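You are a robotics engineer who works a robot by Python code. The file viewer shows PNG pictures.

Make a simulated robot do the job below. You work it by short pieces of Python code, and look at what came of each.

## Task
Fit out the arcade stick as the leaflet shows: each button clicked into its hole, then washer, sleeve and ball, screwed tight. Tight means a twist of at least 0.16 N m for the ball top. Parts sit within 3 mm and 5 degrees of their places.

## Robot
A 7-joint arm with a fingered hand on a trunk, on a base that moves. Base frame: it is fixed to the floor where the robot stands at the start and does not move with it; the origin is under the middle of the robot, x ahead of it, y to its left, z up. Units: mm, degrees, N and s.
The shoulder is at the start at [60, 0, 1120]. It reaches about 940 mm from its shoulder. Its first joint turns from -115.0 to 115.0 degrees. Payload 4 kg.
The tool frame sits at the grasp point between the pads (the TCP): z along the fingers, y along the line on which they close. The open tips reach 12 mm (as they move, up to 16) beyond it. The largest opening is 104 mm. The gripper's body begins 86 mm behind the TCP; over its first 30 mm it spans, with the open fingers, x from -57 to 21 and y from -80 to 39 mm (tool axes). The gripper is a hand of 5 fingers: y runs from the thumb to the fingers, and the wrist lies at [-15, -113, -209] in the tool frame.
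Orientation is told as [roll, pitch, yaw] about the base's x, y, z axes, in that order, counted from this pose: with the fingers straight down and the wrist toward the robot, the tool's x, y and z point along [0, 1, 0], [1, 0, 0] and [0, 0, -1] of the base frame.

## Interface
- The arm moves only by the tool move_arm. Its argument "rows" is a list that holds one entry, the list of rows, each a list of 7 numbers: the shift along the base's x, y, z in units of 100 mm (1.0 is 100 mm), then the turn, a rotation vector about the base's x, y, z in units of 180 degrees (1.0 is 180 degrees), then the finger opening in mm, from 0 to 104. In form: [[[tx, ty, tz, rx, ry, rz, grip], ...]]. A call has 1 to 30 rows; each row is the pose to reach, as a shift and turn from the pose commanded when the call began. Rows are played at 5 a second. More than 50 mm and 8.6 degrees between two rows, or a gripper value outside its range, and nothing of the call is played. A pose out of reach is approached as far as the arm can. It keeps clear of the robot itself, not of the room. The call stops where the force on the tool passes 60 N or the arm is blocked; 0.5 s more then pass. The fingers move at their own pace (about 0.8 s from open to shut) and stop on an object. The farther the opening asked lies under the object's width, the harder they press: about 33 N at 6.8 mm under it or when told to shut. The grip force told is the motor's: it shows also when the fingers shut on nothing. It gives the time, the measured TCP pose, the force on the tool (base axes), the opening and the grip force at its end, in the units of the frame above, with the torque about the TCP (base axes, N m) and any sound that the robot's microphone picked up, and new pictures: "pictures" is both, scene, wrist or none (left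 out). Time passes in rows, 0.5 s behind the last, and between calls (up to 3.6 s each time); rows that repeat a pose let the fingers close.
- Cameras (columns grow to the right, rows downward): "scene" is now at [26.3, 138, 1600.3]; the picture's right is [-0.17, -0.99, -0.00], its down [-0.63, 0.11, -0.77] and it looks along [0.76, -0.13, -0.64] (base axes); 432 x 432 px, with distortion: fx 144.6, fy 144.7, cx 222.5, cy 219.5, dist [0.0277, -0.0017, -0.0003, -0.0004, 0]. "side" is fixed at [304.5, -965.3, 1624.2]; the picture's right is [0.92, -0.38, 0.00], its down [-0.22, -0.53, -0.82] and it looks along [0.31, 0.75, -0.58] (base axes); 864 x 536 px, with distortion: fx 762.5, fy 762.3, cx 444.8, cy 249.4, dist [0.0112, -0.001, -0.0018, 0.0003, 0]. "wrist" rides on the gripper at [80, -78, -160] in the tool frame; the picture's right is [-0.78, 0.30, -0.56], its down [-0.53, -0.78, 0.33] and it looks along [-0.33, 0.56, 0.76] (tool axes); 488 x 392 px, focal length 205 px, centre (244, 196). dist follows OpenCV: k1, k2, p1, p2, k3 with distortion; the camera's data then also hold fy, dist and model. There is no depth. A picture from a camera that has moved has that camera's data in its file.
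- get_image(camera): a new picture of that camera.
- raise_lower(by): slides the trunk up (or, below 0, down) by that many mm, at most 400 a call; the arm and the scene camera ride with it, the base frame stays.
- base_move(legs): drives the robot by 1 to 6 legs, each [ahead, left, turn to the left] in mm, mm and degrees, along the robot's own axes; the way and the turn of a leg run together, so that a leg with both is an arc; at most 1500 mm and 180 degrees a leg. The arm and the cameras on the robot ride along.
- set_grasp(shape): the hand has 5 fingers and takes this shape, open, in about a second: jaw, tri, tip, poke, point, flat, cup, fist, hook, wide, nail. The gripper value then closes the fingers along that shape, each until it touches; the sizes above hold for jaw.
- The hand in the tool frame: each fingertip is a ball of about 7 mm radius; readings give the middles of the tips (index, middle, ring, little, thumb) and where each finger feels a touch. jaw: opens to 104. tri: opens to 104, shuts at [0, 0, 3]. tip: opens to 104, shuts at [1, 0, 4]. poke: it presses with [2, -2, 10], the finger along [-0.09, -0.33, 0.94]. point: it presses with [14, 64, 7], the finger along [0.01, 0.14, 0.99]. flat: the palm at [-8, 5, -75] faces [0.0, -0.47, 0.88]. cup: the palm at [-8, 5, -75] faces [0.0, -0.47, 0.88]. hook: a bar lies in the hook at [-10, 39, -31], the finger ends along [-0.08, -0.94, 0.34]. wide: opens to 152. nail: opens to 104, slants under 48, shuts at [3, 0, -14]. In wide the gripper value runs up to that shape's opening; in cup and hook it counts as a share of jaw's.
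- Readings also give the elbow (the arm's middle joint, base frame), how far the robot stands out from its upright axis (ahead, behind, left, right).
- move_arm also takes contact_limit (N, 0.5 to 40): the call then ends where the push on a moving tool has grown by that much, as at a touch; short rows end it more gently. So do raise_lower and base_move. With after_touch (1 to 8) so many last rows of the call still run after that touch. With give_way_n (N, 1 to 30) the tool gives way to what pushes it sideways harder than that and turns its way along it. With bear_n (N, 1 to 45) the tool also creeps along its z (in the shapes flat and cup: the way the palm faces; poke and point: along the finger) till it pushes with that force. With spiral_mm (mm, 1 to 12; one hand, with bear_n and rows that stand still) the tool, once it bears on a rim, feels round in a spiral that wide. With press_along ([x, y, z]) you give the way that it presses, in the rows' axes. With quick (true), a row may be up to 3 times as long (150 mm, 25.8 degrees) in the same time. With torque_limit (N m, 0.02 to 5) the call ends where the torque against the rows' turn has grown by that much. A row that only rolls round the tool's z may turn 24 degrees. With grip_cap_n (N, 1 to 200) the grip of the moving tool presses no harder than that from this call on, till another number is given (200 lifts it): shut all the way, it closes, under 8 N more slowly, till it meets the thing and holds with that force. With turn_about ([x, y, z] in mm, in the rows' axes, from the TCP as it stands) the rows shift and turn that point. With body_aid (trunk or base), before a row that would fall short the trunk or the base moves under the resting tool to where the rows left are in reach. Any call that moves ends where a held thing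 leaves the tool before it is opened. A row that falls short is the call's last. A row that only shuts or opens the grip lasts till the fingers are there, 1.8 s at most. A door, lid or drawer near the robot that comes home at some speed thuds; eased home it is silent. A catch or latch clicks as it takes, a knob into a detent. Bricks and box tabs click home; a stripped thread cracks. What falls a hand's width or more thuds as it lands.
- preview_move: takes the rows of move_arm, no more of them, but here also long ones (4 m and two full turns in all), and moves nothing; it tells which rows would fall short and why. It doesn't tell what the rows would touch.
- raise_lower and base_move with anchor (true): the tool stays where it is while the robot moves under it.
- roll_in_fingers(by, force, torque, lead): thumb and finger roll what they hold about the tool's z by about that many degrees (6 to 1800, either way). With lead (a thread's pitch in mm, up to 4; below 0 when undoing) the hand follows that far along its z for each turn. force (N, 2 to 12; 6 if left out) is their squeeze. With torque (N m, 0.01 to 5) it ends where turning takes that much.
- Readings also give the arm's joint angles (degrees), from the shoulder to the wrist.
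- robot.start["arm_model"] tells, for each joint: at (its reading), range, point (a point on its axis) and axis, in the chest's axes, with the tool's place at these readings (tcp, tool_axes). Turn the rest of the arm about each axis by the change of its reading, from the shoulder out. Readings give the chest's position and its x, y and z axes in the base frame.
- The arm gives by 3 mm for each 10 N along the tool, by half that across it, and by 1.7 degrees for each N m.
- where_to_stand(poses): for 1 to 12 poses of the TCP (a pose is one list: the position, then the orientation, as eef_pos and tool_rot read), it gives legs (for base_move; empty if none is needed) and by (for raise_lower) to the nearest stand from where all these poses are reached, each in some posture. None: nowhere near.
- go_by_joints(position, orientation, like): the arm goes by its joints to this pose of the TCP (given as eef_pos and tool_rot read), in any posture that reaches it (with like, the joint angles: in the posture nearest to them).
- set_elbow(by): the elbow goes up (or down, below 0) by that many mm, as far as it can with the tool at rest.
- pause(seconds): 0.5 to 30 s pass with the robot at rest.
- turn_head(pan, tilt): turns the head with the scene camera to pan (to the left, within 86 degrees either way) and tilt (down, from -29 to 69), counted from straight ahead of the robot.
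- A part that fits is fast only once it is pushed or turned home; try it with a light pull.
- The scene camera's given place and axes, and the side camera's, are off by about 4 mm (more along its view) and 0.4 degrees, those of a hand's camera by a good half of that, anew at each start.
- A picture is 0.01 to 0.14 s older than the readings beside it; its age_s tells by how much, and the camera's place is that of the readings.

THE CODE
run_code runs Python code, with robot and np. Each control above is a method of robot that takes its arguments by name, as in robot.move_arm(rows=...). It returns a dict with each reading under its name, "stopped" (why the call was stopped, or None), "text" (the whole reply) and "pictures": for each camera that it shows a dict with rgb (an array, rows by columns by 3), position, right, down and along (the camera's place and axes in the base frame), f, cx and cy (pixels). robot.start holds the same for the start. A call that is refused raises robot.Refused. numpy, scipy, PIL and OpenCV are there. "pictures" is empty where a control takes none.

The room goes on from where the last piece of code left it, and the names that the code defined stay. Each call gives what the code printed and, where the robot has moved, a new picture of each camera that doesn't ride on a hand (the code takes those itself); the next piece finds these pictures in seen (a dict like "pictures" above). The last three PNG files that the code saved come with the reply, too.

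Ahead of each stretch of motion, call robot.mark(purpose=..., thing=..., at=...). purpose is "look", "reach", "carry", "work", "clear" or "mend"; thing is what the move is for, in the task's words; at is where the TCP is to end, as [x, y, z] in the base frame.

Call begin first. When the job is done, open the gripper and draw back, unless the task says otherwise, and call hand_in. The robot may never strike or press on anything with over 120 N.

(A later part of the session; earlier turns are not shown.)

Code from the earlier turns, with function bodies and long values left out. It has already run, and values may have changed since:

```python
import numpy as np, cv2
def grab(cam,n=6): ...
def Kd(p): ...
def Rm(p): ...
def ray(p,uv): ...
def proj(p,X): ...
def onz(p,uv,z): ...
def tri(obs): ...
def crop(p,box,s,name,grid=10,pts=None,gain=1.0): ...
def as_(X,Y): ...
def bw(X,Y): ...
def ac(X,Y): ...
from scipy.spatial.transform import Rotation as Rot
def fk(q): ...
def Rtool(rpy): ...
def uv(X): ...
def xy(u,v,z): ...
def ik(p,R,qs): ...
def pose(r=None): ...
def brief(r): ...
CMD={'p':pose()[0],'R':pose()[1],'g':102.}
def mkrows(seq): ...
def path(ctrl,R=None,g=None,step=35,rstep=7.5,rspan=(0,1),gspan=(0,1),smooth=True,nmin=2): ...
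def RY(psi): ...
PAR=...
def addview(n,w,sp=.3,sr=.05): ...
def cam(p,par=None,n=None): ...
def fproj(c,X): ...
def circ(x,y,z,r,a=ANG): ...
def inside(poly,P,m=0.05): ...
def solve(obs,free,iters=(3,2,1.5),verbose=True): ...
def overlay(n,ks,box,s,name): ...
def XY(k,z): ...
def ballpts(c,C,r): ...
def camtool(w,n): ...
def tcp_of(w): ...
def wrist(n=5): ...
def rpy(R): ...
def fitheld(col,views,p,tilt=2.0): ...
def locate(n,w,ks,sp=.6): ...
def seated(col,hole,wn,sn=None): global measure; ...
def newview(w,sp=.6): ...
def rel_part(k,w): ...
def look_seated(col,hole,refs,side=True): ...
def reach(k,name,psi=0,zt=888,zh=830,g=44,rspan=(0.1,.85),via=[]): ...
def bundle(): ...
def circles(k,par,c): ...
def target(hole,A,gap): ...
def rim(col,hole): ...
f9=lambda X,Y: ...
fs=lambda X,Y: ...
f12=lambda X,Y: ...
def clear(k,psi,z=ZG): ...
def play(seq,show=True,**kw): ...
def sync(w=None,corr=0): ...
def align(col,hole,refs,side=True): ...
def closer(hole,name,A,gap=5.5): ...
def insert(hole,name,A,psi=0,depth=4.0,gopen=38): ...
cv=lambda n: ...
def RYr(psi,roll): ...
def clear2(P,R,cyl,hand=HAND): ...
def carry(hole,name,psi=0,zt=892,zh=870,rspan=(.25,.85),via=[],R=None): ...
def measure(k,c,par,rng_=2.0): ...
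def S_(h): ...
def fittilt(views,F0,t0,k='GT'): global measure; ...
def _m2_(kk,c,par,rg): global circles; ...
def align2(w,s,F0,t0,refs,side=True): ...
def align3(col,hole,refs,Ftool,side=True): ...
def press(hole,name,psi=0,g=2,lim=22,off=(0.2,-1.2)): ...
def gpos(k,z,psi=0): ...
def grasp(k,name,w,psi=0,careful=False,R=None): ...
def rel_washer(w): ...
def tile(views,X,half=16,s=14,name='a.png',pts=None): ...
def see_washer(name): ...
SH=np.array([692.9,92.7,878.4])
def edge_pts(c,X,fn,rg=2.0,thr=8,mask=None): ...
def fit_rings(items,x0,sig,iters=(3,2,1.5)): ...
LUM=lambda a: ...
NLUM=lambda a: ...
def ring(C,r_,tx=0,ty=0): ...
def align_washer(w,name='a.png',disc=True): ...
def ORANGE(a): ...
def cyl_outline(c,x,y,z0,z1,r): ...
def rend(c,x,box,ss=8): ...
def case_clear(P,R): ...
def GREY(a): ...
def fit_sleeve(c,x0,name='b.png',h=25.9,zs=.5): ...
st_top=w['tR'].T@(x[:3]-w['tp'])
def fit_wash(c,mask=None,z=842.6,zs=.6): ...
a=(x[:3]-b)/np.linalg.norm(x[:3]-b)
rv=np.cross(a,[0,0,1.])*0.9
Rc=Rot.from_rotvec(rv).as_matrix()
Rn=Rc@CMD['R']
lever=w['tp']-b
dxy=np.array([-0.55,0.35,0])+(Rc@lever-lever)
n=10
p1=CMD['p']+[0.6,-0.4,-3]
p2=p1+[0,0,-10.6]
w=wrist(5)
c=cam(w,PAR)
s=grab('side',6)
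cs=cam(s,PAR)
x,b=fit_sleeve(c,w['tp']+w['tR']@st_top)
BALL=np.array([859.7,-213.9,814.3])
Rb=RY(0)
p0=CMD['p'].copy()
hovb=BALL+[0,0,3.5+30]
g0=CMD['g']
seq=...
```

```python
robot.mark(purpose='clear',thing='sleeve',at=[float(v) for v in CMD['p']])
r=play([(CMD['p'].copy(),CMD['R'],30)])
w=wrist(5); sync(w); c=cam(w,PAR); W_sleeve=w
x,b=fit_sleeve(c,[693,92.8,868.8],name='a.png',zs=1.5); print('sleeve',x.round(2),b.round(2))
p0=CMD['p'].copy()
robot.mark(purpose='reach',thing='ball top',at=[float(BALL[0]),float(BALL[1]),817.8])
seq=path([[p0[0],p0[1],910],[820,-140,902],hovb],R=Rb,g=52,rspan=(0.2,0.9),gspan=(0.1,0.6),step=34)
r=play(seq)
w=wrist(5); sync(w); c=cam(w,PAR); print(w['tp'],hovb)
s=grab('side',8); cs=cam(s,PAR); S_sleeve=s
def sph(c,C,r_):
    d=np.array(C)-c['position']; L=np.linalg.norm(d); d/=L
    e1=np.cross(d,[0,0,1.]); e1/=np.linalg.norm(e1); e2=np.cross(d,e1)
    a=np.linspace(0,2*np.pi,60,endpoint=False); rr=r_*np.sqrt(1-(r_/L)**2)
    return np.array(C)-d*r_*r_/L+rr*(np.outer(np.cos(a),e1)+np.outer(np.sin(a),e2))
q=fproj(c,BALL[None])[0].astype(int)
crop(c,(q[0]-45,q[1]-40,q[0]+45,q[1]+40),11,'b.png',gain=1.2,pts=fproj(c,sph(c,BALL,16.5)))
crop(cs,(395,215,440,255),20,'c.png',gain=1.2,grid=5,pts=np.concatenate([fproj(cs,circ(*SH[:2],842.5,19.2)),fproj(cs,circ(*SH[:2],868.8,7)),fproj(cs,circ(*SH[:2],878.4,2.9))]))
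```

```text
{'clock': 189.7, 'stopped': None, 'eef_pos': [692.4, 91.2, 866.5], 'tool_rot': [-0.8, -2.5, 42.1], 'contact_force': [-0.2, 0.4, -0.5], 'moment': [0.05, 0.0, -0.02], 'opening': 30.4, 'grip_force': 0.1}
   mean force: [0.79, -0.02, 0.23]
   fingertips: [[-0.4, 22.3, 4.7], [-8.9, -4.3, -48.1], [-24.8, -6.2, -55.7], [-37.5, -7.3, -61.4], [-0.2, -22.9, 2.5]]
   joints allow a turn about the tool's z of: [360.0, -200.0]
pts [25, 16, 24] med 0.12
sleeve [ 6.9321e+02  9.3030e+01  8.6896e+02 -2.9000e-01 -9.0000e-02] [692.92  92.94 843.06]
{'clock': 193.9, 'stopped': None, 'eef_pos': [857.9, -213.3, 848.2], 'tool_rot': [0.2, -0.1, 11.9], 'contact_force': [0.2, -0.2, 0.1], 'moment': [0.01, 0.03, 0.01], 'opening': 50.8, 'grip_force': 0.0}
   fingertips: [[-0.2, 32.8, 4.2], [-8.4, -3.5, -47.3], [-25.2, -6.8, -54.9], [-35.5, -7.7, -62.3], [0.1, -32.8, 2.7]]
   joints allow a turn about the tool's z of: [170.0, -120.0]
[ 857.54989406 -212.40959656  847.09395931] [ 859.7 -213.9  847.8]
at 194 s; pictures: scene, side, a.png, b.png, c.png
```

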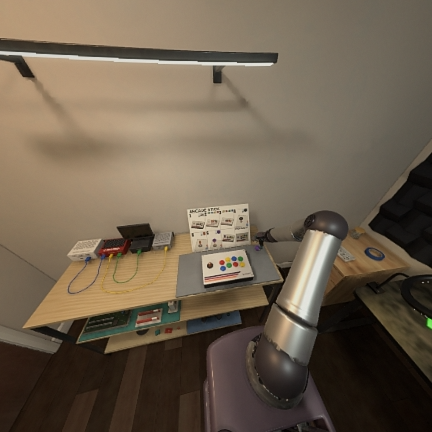

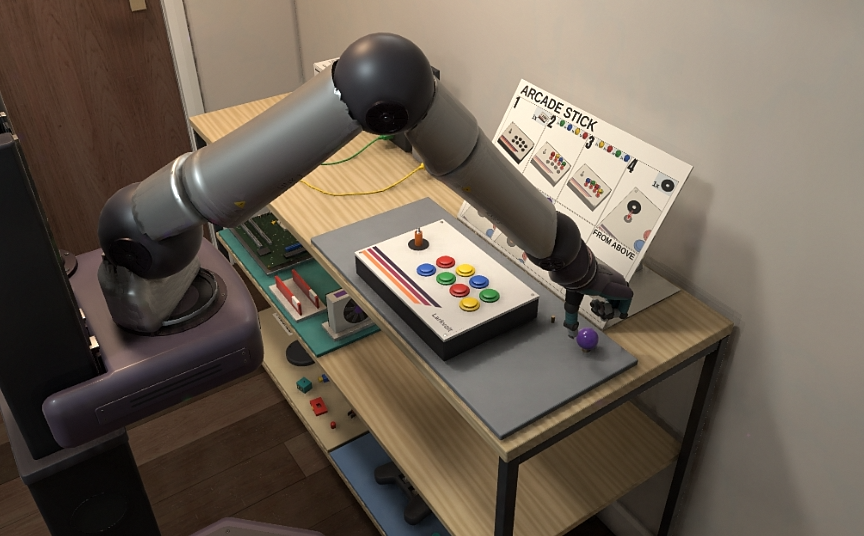

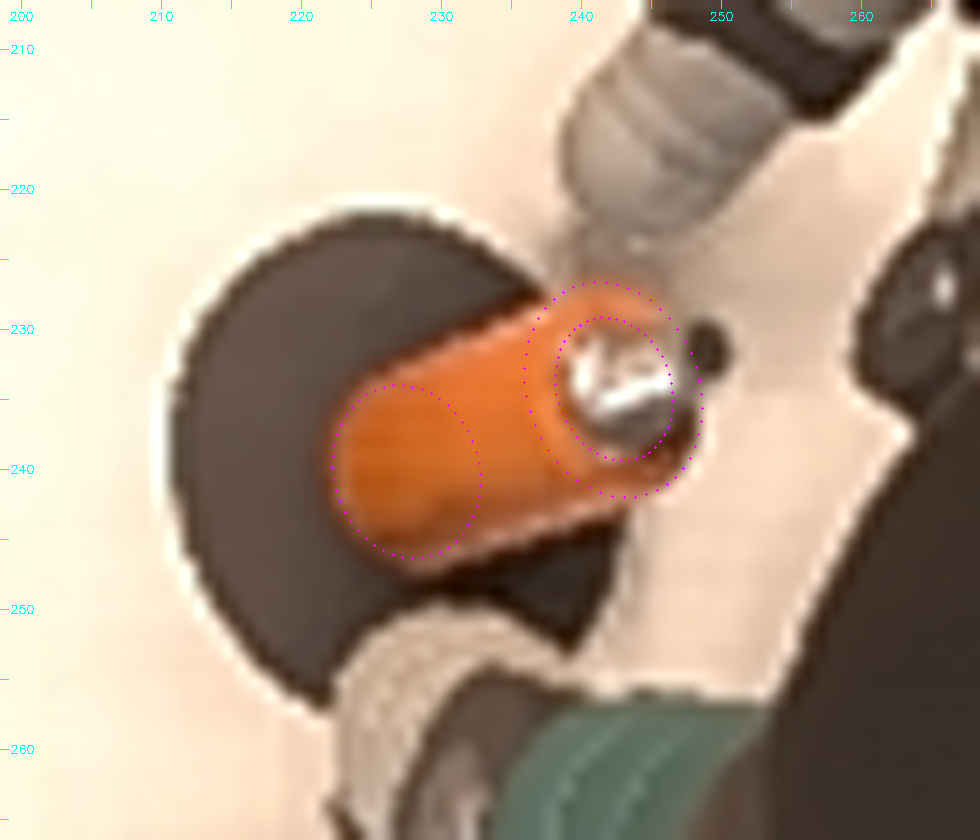

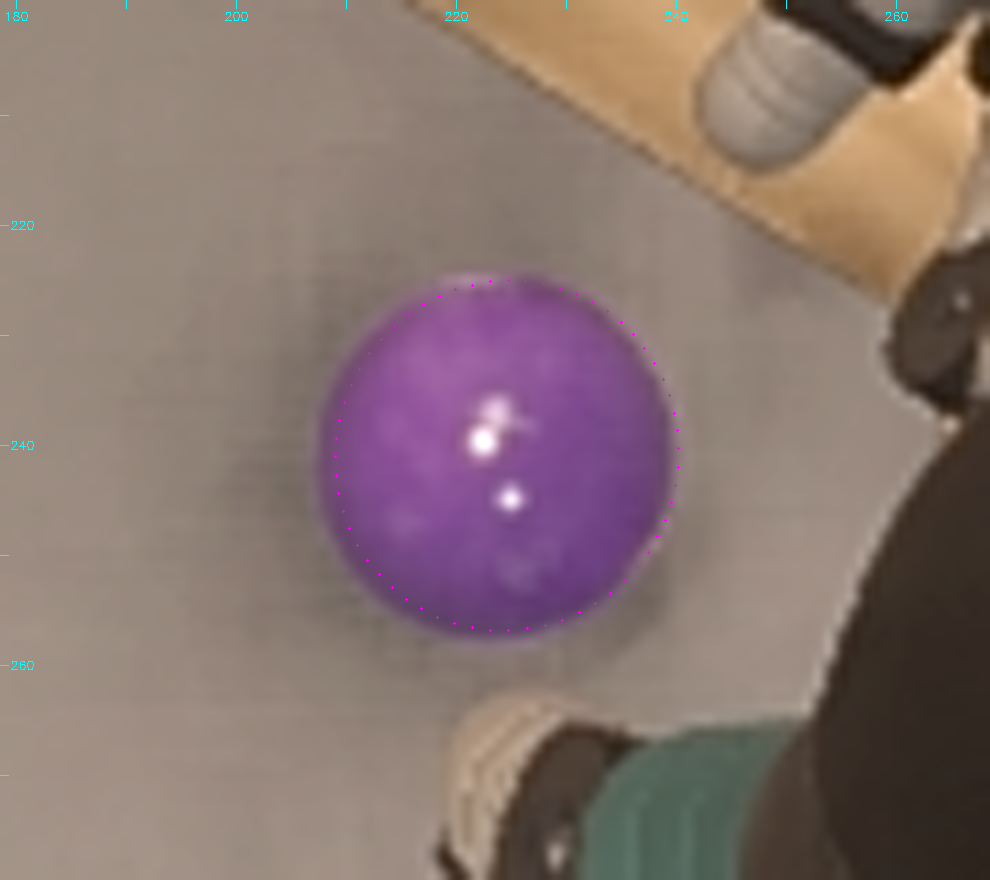

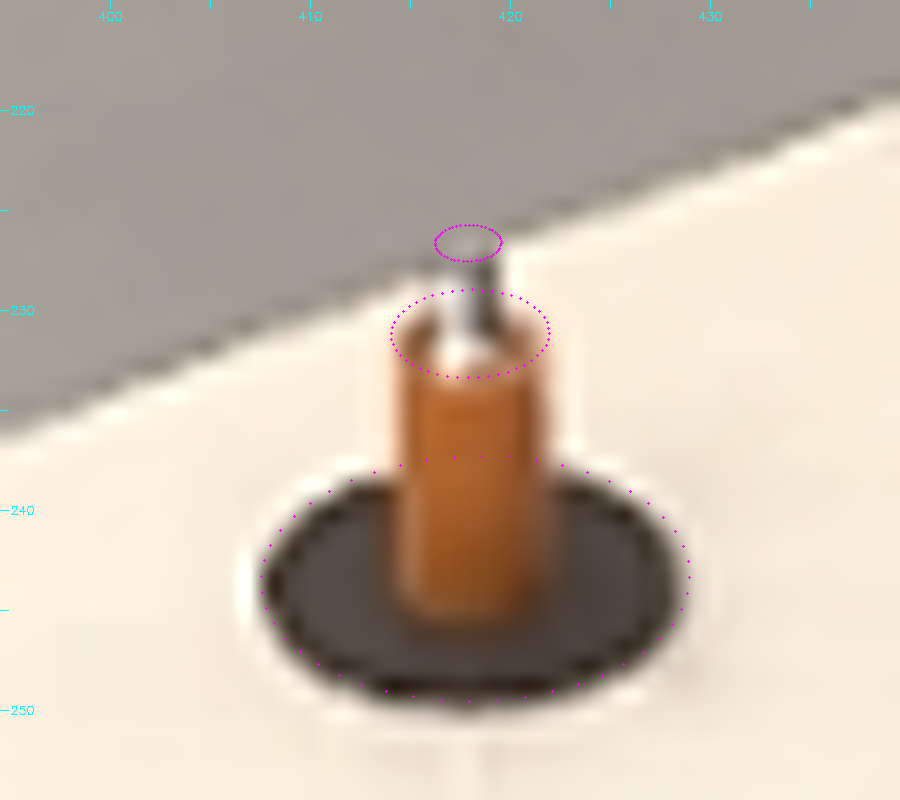

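```python
def PURP(a):
    a=np.asarray(a,float); return a[...,1]-0.5*(a[...,0]+a[...,2])
def GRN(a): return np.asarray(a,float)[...,1]
xs=fit_rings([(cs,lambda x:sph(cs,x[:3],x[3]),GRN,lambda p:p[1]<345)],[*BALL,16.5],[.5,.5,.5,1]); print('side',xs.round(2))
xb=fit_rings([(c,lambda x:sph(c,x[:3],x[3]),GRN,None)],[*BALL,16.5],[3,3,.5,1]); print('wrist',xb.round(2),'in tool',(w['tR'].T@(xb[:3]-w['tp'])).round(2))
xb2=fit_rings([(c,lambda x:sph(c,x[:3],x[3]),PURP,None)],[*BALL,16.5],[3,3,.5,1]); print('wrist chroma',xb2.round(2))
crop(c,(q[0]-30,q[1]-26,q[0]+30,q[1]+26),15,'b.png',gain=1.2,pts=fproj(c,sph(c,xb[:3],xb[3])))
crop(cs,(545,305,610,362),16,'c.png',gain=1.3,grid=5,pts=fproj(cs,sph(cs,xs[:3],xs[3])))
```

```text
pts [40] med 0.2
side [ 859.89 -214.49  813.89   16.86]
pts [60] med 0.1
wrist [ 858.72 -213.02  814.29   16.98] in tool [-0.97  1.02 32.8 ]
pts [60] med 0.08
wrist chroma [ 858.72 -213.05  814.29   16.92]
at 194 s; pictures: b.png, c.png
```

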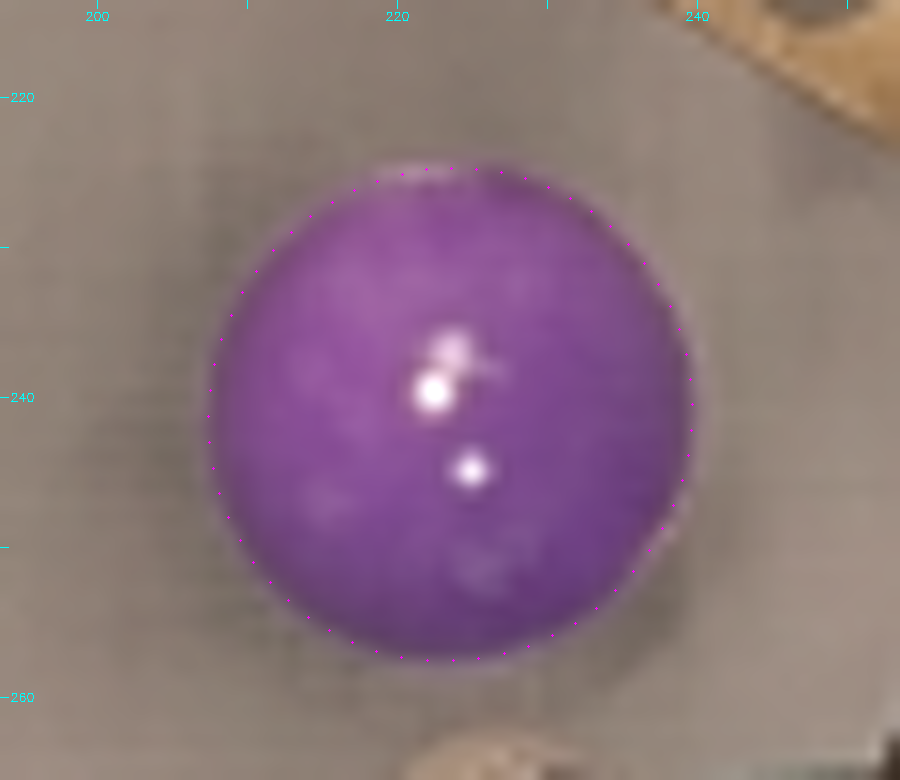

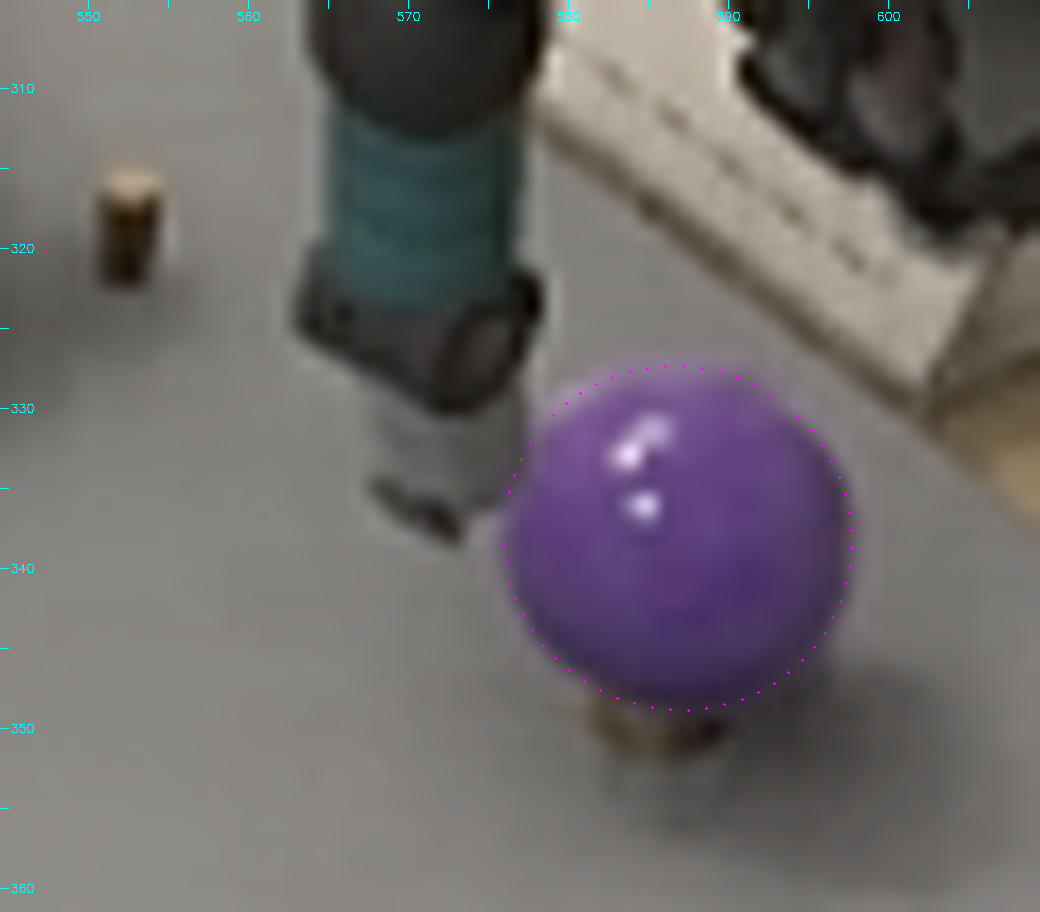

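```python
pg=xb[:3]-Rb@np.array([0.2,-0.5,3.8])+[0.3,-0.2,0]
robot.mark(purpose='reach',thing='ball top',at=[float(v) for v in pg])
r=play(path([pg],R=Rb,g=45,step=9,gspan=(0.2,1)),contact_limit=4)
w=wrist(5); sync(w); c=cam(w,PAR); print(w['tp'],pg)
def fit_ball(c,x0,zs=.5,mask=None,name='b.png',rs=.1,fn=PURP):
    x=fit_rings([(c,lambda x:sph(c,x[:3],x[3]),fn,mask)],[*x0[:3],16.92],[3,3,zs,rs],iters=(3,2,1.5))
    q=fproj(c,x[None,:3])[0].astype(int)
    if name: crop(c,(q[0]-45,q[1]-36,q[0]+35,q[1]+36),12,name,gain=1.2,pts=fproj(c,sph(c,x[:3],x[3])))
    return x
xb=fit_ball(c,xb); print(xb.round(2),'in tool',(w['tR'].T@(xb[:3]-w['tp'])).round(2))
```

```text
{'clock': 195.7, 'stopped': None, 'eef_pos': [859.9, -215.3, 818.6], 'tool_rot': [0.2, 0.0, 11.9], 'contact_force': [-0.1, -0.4, 0.4], 'moment': [0.04, 0.04, -0.02], 'opening': 44.6, 'grip_force': 0.1}
   fingertips: [[0.0, 29.1, 4.0], [-8.4, -3.5, -47.3], [-25.2, -6.8, -54.9], [-35.5, -7.7, -62.3], [0.6, -30.7, 1.9]]
   joints allow a turn about the tool's z of: [170.0, -120.0]
[ 858.90345918 -214.62512382  817.08535141] [ 859.54860157 -213.31616004  818.08961506]
pts [57] med 0.09
[ 859.45 -213.63  814.09   16.83] in tool [0.85 0.73 3.  ]
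at 196 s; pictures: scene, side, b.png
```

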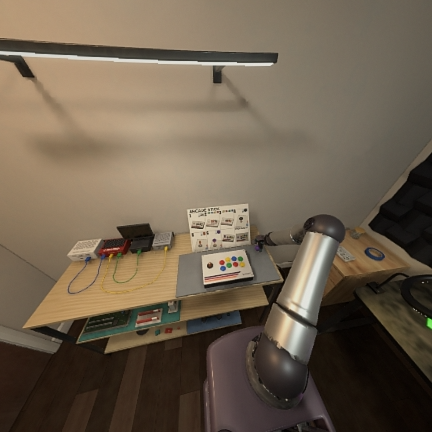

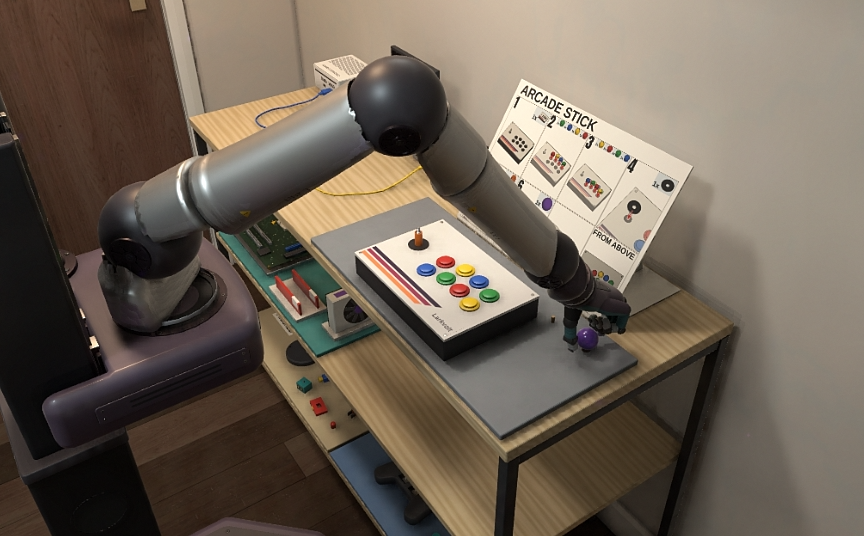

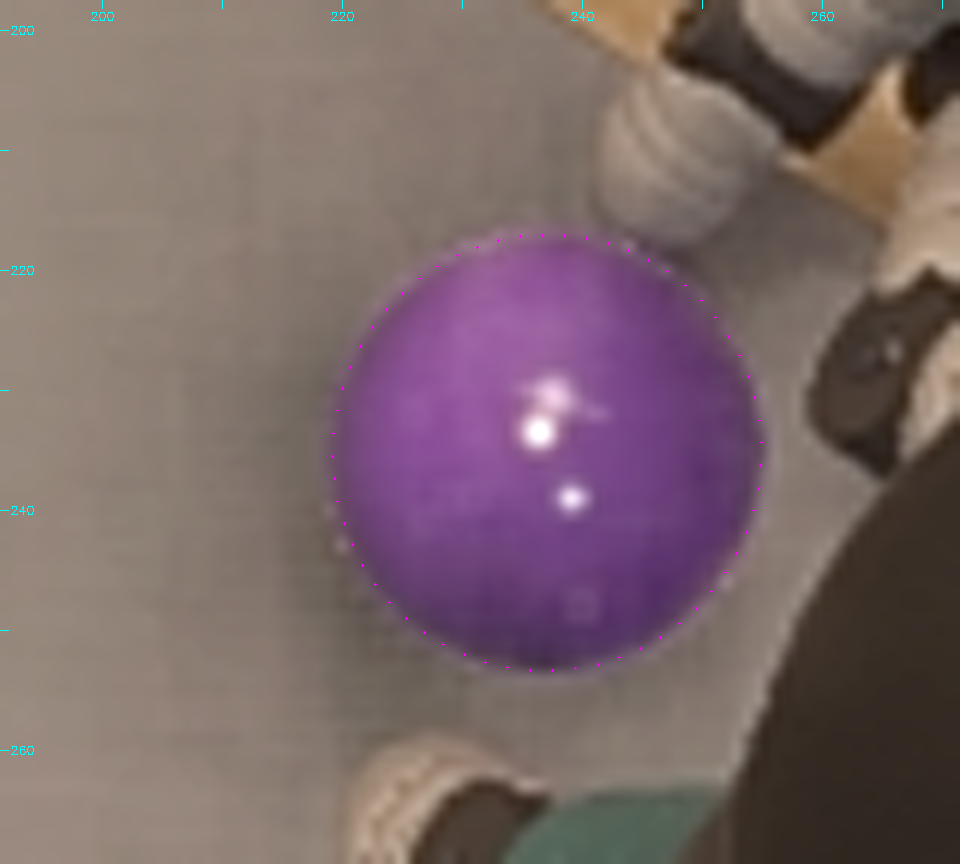

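```python
robot.mark(purpose='reach',thing='ball top',at=[float(v) for v in CMD['p']])
r=play([(CMD['p'].copy(),CMD['R'],0)],grip_cap_n=7.5)
w=wrist(5); sync(w); c=cam(w,PAR)
xb=fit_ball(c,xb); bt=w['tR'].T@(xb[:3]-w['tp']); print(xb.round(2),'in tool',bt.round(2))
```

```text
{'clock': 196.8, 'stopped': None, 'eef_pos': [860.3, -215.3, 818.6], 'tool_rot': [0.2, 0.0, 11.9], 'contact_force': [1.5, 0.1, 0.7], 'moment': [-0.03, 0.03, 0.01], 'opening': 31.3, 'grip_force': 7.5}
   mean force: [0.52, 0.14, 0.32]
   fingertips: [[0.5, 21.4, 3.7], [-8.7, -3.4, -50.0], [-25.0, -7.1, -57.9], [-35.9, -7.8, -63.9], [0.2, -22.9, 2.4]]
   touch: [[0.3, 16.3, 3.5], -, -, -, [1.5, -17.8, 4.1]]
   joints allow a turn about the tool's z of: [170.0, -120.0]
pts [51] med 0.1
[ 858.48 -214.06  813.96   16.88] in tool [ 0.63 -0.59  3.18]
at 197 s; pictures: scene, side, b.png
```

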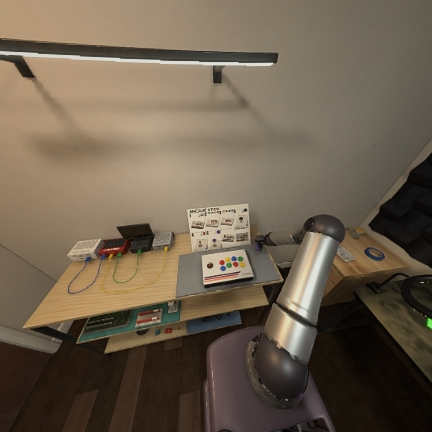

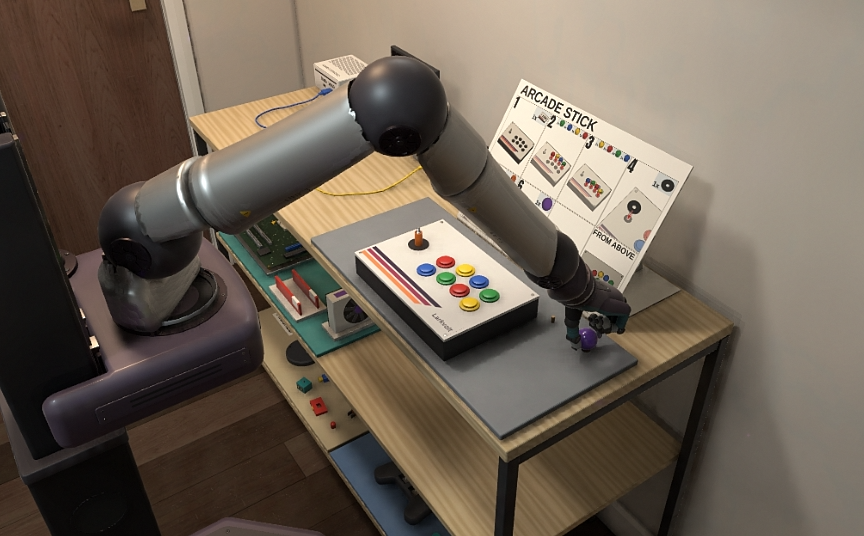

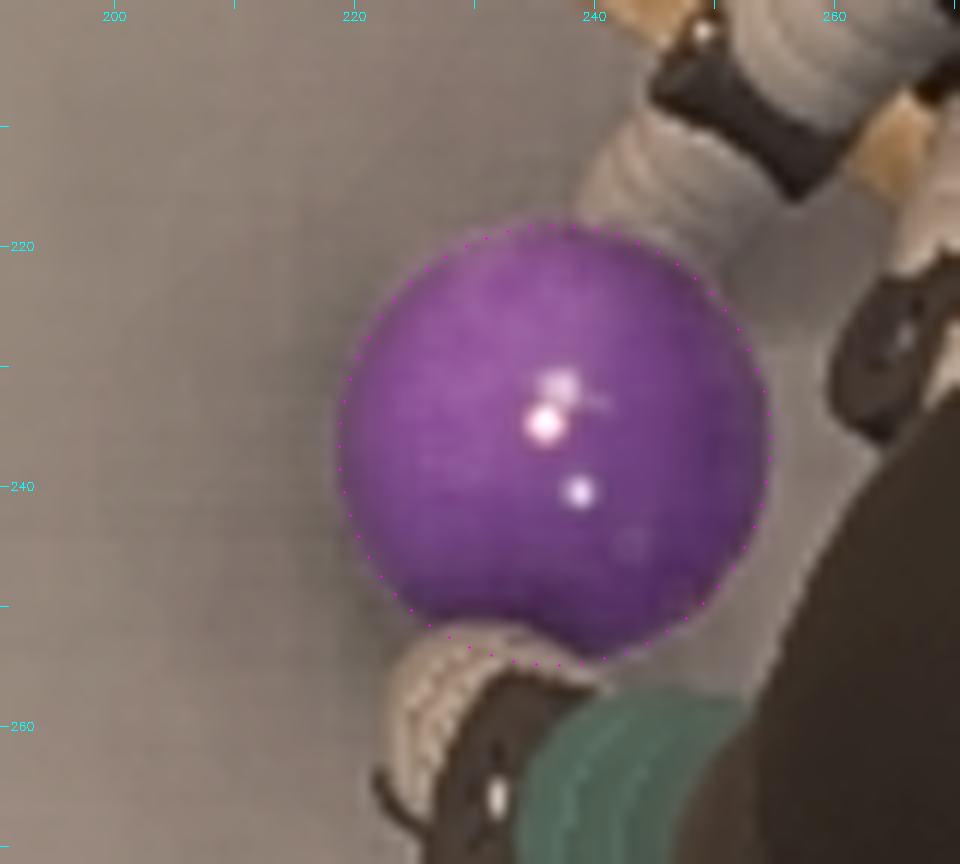

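```python
p1=CMD['p']+[0.2,0,24]
robot.mark(purpose='carry',thing='ball top',at=[float(SH[0]),float(SH[1]),898.0])
r=play(path([p1],step=6,nmin=4),contact_limit=4)
w=wrist(5); sync(w); c=cam(w,PAR); s=grab('side',8); cs=cam(s,PAR)
xb=fit_ball(c,w['tp']+w['tR']@bt); bt=w['tR'].T@(xb[:3]-w['tp']); print(xb.round(2),'in tool',bt.round(2))
crop(cs,(555,305,620,362),16,'c.png',gain=1.5,grid=5)
```

```text
{'clock': 198.6, 'stopped': None, 'eef_pos': [859.9, -214.1, 842.0], 'tool_rot': [0.2, 0.0, 11.9], 'contact_force': [-0.3, -1.0, -0.4], 'moment': [0.01, -0.01, 0.02], 'opening': 29.1, 'grip_force': 7.9}
   fingertips: [[0.5, 21.4, 3.7], [-8.8, -3.4, -59.3], [-25.0, -4.3, -66.2], [-37.1, -5.3, -69.9], [0.2, -22.9, 2.4]]
   touch: [[1.8, 16.0, 3.5], -, -, -, [1.2, -18.4, 4.0]]
   joints allow a turn about the tool's z of: [170.0, -120.0]
pts [52] med 0.1
[ 859.59 -212.88  837.46   16.89] in tool [ 0.35 -0.71  3.25]
at 199 s; pictures: scene, side, b.png, c.png
```

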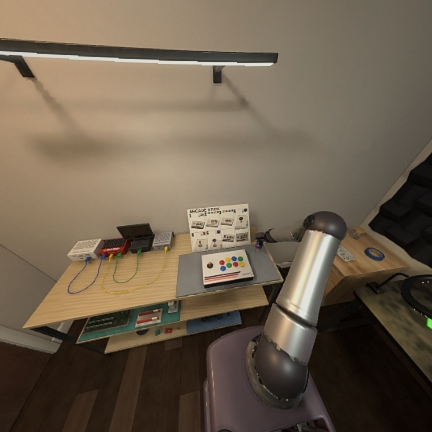

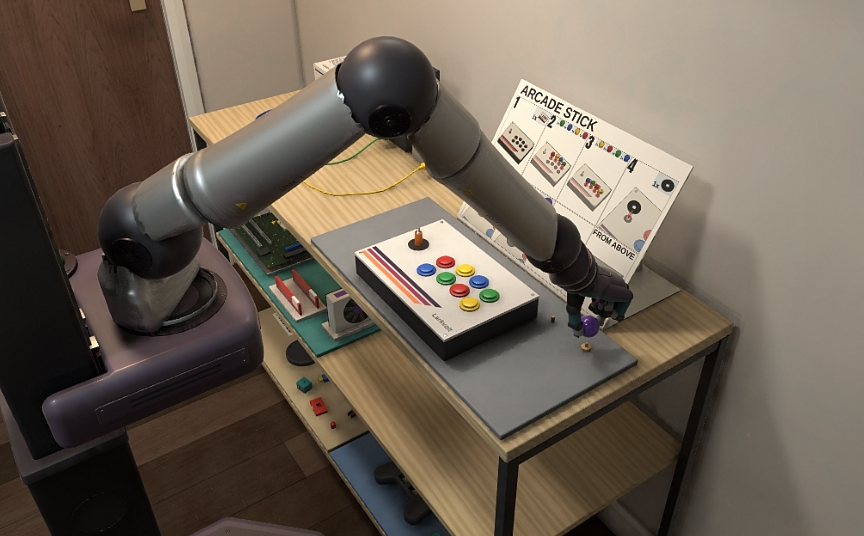

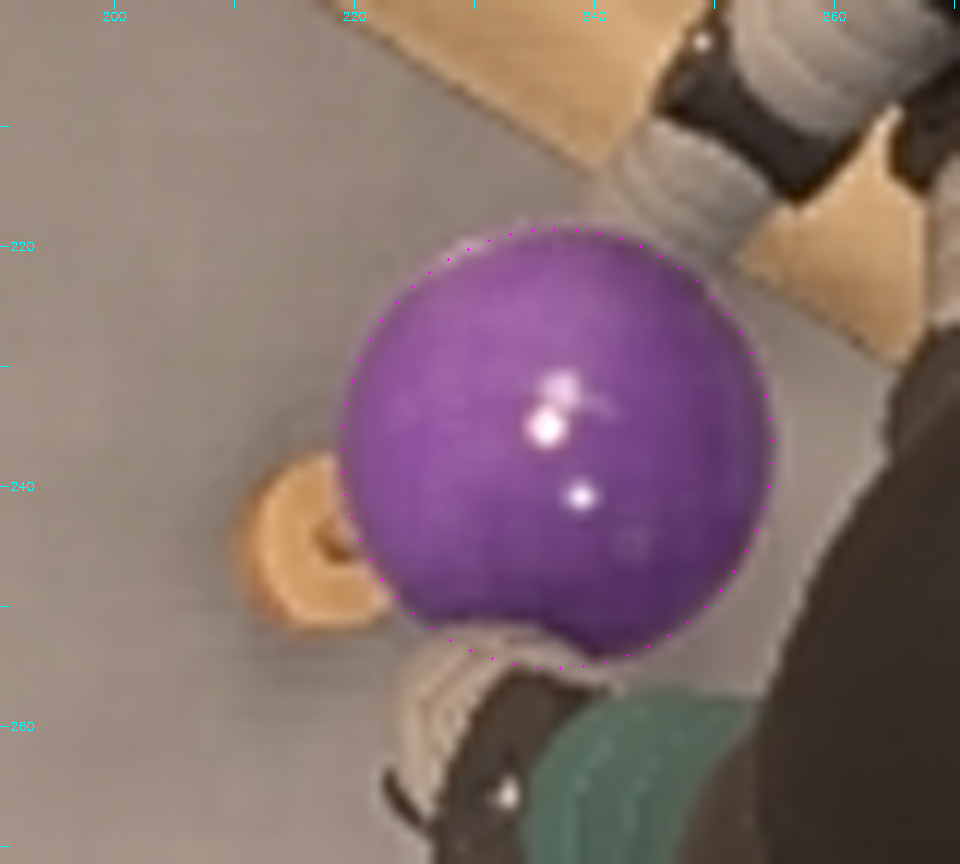

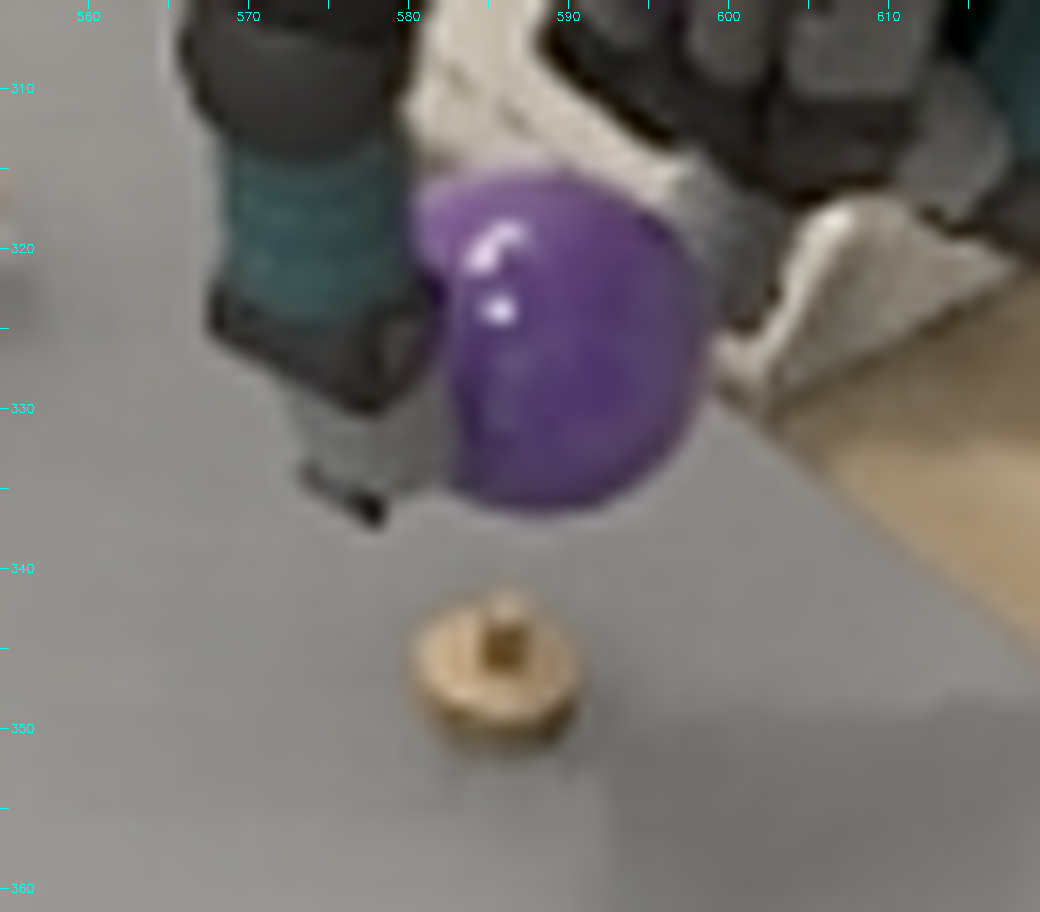

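```python
for nm,px in (('disc',(585.6,345.9)),('pin',(586.1,342.3))):
    o,v=ray(cs,px); t=((np.array([859.8,-214.3])-o[:2])@v[:2])/(v[:2]@v[:2]); print(nm,(o+t*v).round(1))
hov=np.array([SH[0],SH[1],878.4+16+8])-Rb@bt
p0=CMD['p'].copy()
seq=path([[p0[0]-22,p0[1]+40,890],[735,15,914],hov],R=Rb,step=32)
print(len(seq),[tuple(int(v) for v in p.round(0)) for p,_,_ in seq])
robot.mark(purpose='carry',thing='ball top',at=[float(SH[0]),float(SH[1]),896.0])
r=play(seq)
w=wrist(5); sync(w); c=cam(w,PAR); s=grab('side',8); cs=cam(s,PAR); print(w['tp'],hov)
xb=fit_ball(c,w['tp']+w['tR']@bt); bt=w['tR'].T@(xb[:3]-w['tp']); print(xb.round(2),'in tool',bt.round(2))
crop(cs,(390,190,450,255),15,'c.png',gain=1.2,grid=5,pts=np.concatenate([fproj(cs,circ(*SH[:2],842.5,19.2)),fproj(cs,sph(cs,xb[:3],16.9))]))
```

```text
disc [ 859.8 -214.3  797.2]
pin [ 859.8 -214.3  804.9]
15 [(855, -206, 851), (849, -195, 864), (841, -180, 880), (831, -160, 891), (817, -136, 895), (803, -110, 898), (788, -83, 902), (773, -55, 905), (759, -28, 908), (744, -2, 912), (731, 22, 913), (719, 45, 911), (709, 64, 909), (700, 81, 907), (694, 93, 906)]
{'clock': 202.7, 'stopped': None, 'eef_pos': [692.9, 93.1, 906.3], 'tool_rot': [-0.3, -0.1, 11.9], 'contact_force': [-0.2, -0.4, -0.7], 'moment': [0.02, 0.0, 0.0], 'opening': 29.1, 'grip_force': 7.1}
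   fingertips: [[0.5, 21.4, 3.7], [-8.8, -3.4, -59.3], [-25.0, -4.3, -66.2], [-37.1, -5.3, -69.9], [-1.0, -23.0, 2.8]]
   touch: [[1.0, 17.0, 4.7], -, -, -, [0.3, -17.4, 3.4]]
   joints allow a turn about the tool's z of: [0.0, -230.0]
[693.72564108  93.84357813 906.13380048] [693.66842568  92.50290646 905.65405631]
pts [49] med 0.18
[693.39  94.2  902.78  16.88] in tool [ 0.43 -0.26  3.35]
at 203 s; pictures: scene, side, b.png, c.png
```

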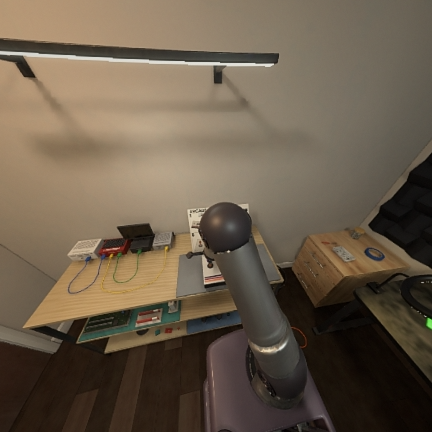

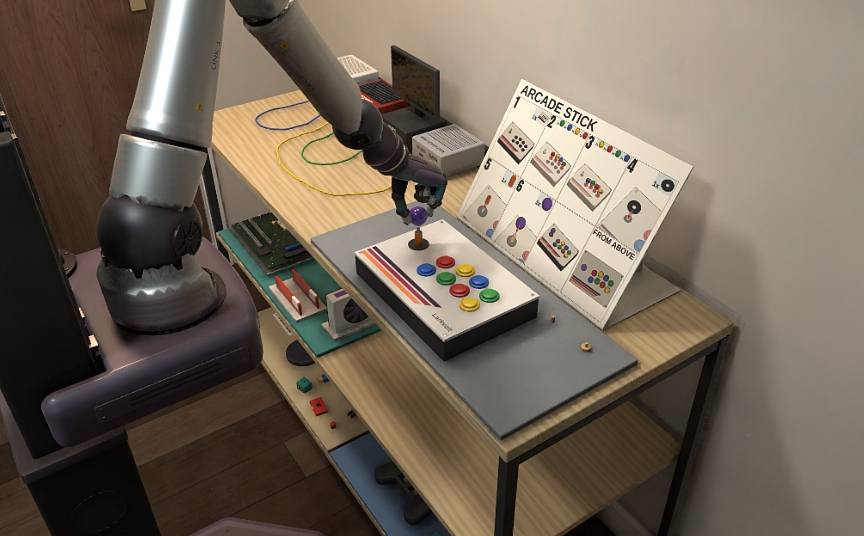

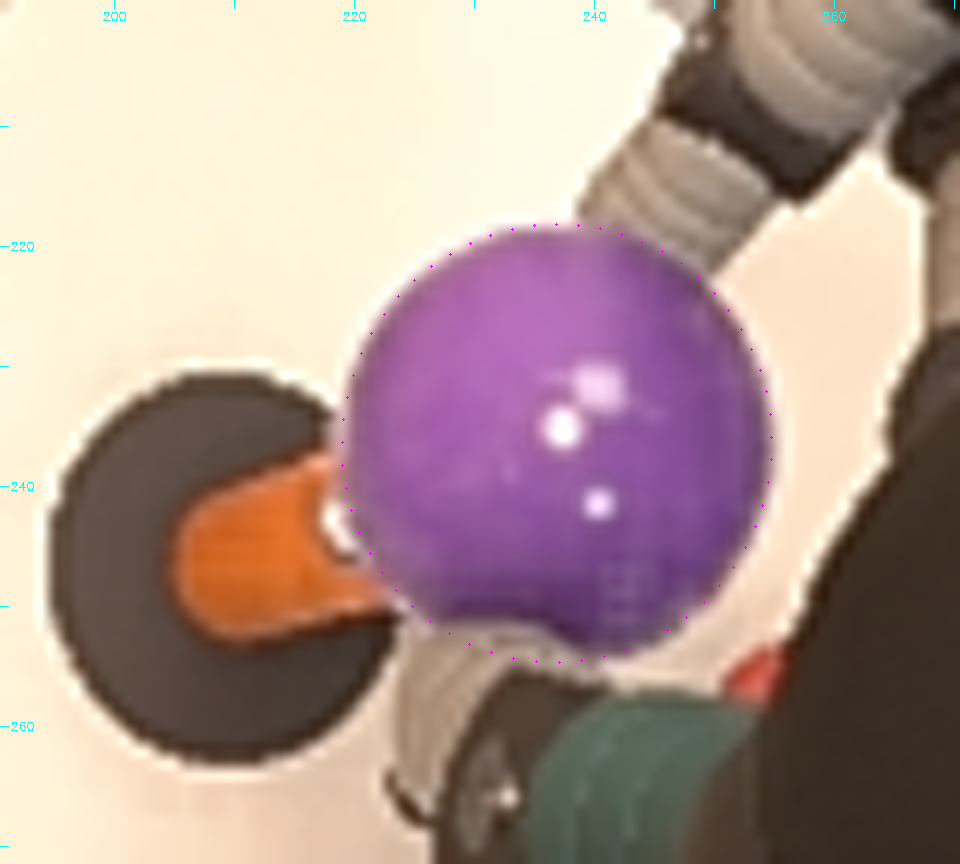

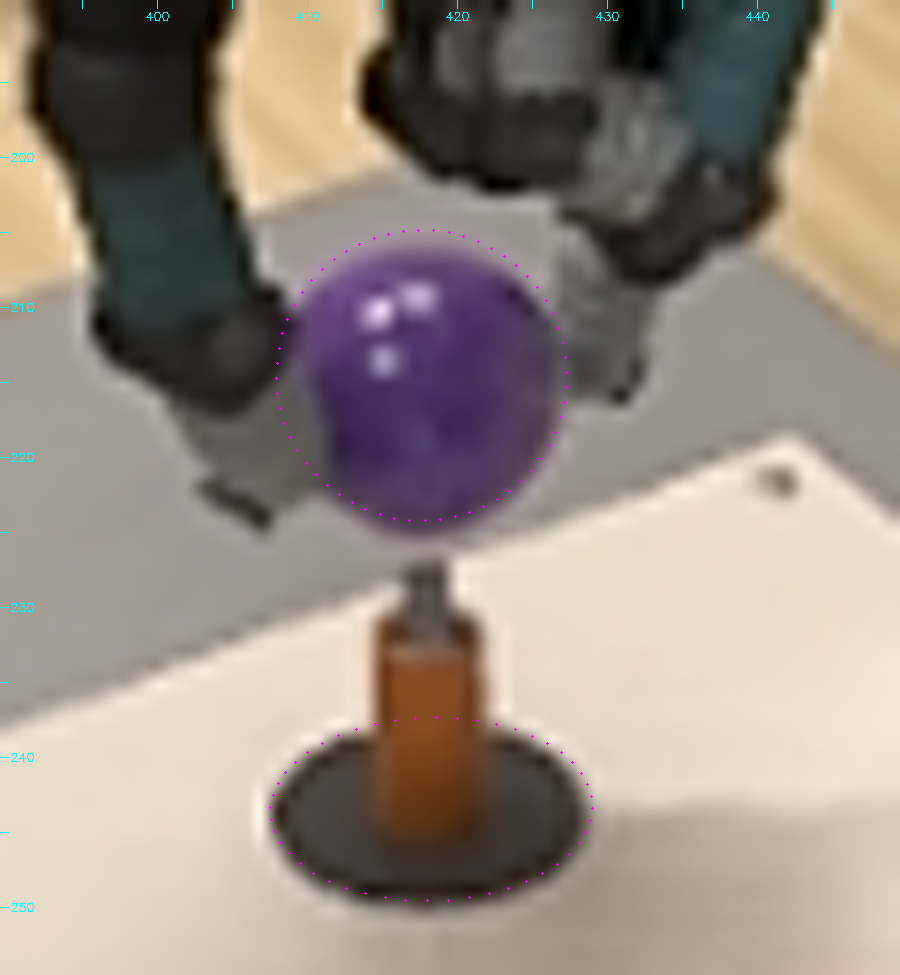

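```python
print(r['text'])
qb=fproj(c,xb[None,:3])[0]
# washer reference in the side view, then a joint fit with a free offset for the wrist view
ys=fit_wash(cs,mask=lambda p:not(413<p[0]<423 and p[1]<241),zs=.05); print('side washer',ys.round(2))
def shifted(c,d):
    q=dict(c); q['position']=c['position']+np.array(d); return q
WASH=np.array([692.95,92.6,842.6])
def joint(c,cs,x0,name=True):
    qb=fproj(c,np.array(x0[:3])[None])[0]; sb=fproj(cs,np.array(x0[:3])[None])[0]
    dS=ys[:3]-WASH
    items=[(c,lambda x:ring(WASH+x[3:6],18.95),LUM,lambda p:np.linalg.norm(p-qb)>21 and p[0]<224),
           (c,lambda x:sph(c,x[:3]+x[3:6],x[6]),PURP,lambda p:not(p[1]>249 and 222<p[0]<242)),
           (cs,lambda x:sph(cs,x[:3]+dS,x[6]),PURP,lambda p:p[0]>412)]
    x=fit_rings(items,[*x0[:3],0,0,0,16.85],[4,4,4,2,2,1.0,.15],iters=(3,2,1.5))
    if name:
        crop(c,(190,200,270,272),12,'b.png',gain=1.2,pts=np.concatenate([fproj(c,f(x)) for _,f,_,_ in items[:2]]))
        crop(cs,(390,195,450,255),15,'c.png',gain=1.2,grid=5,pts=fproj(cs,items[2][1](x)))
    return x
x=joint(c,cs,xb); print('ball',x[:3].round(2),'view offset',x[3:6].round(2),'r',x[6].round(2),'to go',(np.r_[SH[:2]]-x[:2]).round(2),'in tool',(w['tR'].T@(x[:3]+x[3:6]-w['tp'])).round(2))
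for j in robot.start['arm_model']['joints'] if 'joints' in robot.start['arm_model'] else [robot.start['arm_model']]: print(j)
```

```text
clock: 202.7
eef_pos: [692.9, 93.1, 906.3]
tool_rot: [-0.3, -0.1, 11.9]
contact_force: [-0.2, -0.4, -0.7]
moment: [0.02, 0.0, 0.0]
opening: 29.1
grip_force: 7.1
shape: tip
fingertips: [[0.5, 21.4, 3.7], [-8.8, -3.4, -59.3], [-25.0, -4.3, -66.2], [-37.1, -5.3, -69.9], [-1.0, -23.0, 2.8]]
touch: [[1.0, 17.0, 4.7], -, -, -, [0.3, -17.4, 3.4]]
joint angles: [-31.7, 33.4, -15.0, 116.9, 51.2, -6.6, -30.6]
elbow: [409.4, -3.7, 1413.8]
joints allow a turn about the tool's z of: [0.0, -230.0]
trunk travel left (down, up): [-702.0, 288.0]
robot x, y, heading: [212.4, -149.5, 12.1]
stands out: [568.0, 276.0, 276.0, 276.0]
chest position: [212.7, -146.8, 1122.0]
chest axes: [[0.9771, 0.2128, -0.0013], [-0.2128, 0.9771, -0.0012], [0.001, 0.0014, 1.0]]
head pan, tilt: [-9.6, 39.7]
pts [40] med 0.1
side washer [692.06  91.29 842.6   19.04]
pts [37, 46, 24] med 0.11
ball [693.36  93.7  902.5 ] view offset [0.07 0.5  0.17] r 16.82 to go [-0.46 -1.  ] in tool [ 0.42 -0.22  3.46]
{'at': [52.45, 19.66, 2.3, 107.09, 47.45, 37.87, -84.95], 'range': [[-112.0, 112.0], [-18.0, 155.0], [-147.0, 147.0], [2.0, 152.0], [-164.0, 164.0], [-115.0, 115.0], [-172.0, 172.0]], 'point': [[59.1, 0.3, -99.8], [59.1, 0.4, 0.2], [80.5, -27.6, 99.1], [130.5, -92.9, 329.9], [188.6, -161.4, 262.9], [312.1, -306.9, 120.8], [354.3, -306.9, 64.9]], 'axis': [[0.0008, -0.0003, -1.0], [0.7928, 0.6095, 0.0005], [0.2042, -0.2664, 0.942], [0.7691, 0.6389, 0.0139], [0.5188, -0.6115, -0.5974], [0.795, 0.0882, 0.6002], [0.6025, -0.0001, -0.7981]], 'slides': [False, False, False, False, False, False, False], 'tcp': [425.8, -291.9, -88.4], 'tool_axes': [[0.0, 1.0, -0.0001], [1.0, 0.0, 0.0009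], [0.0009, -0.0001, -1.0]]}
at 203 s; pictures: b.png, c.png
```

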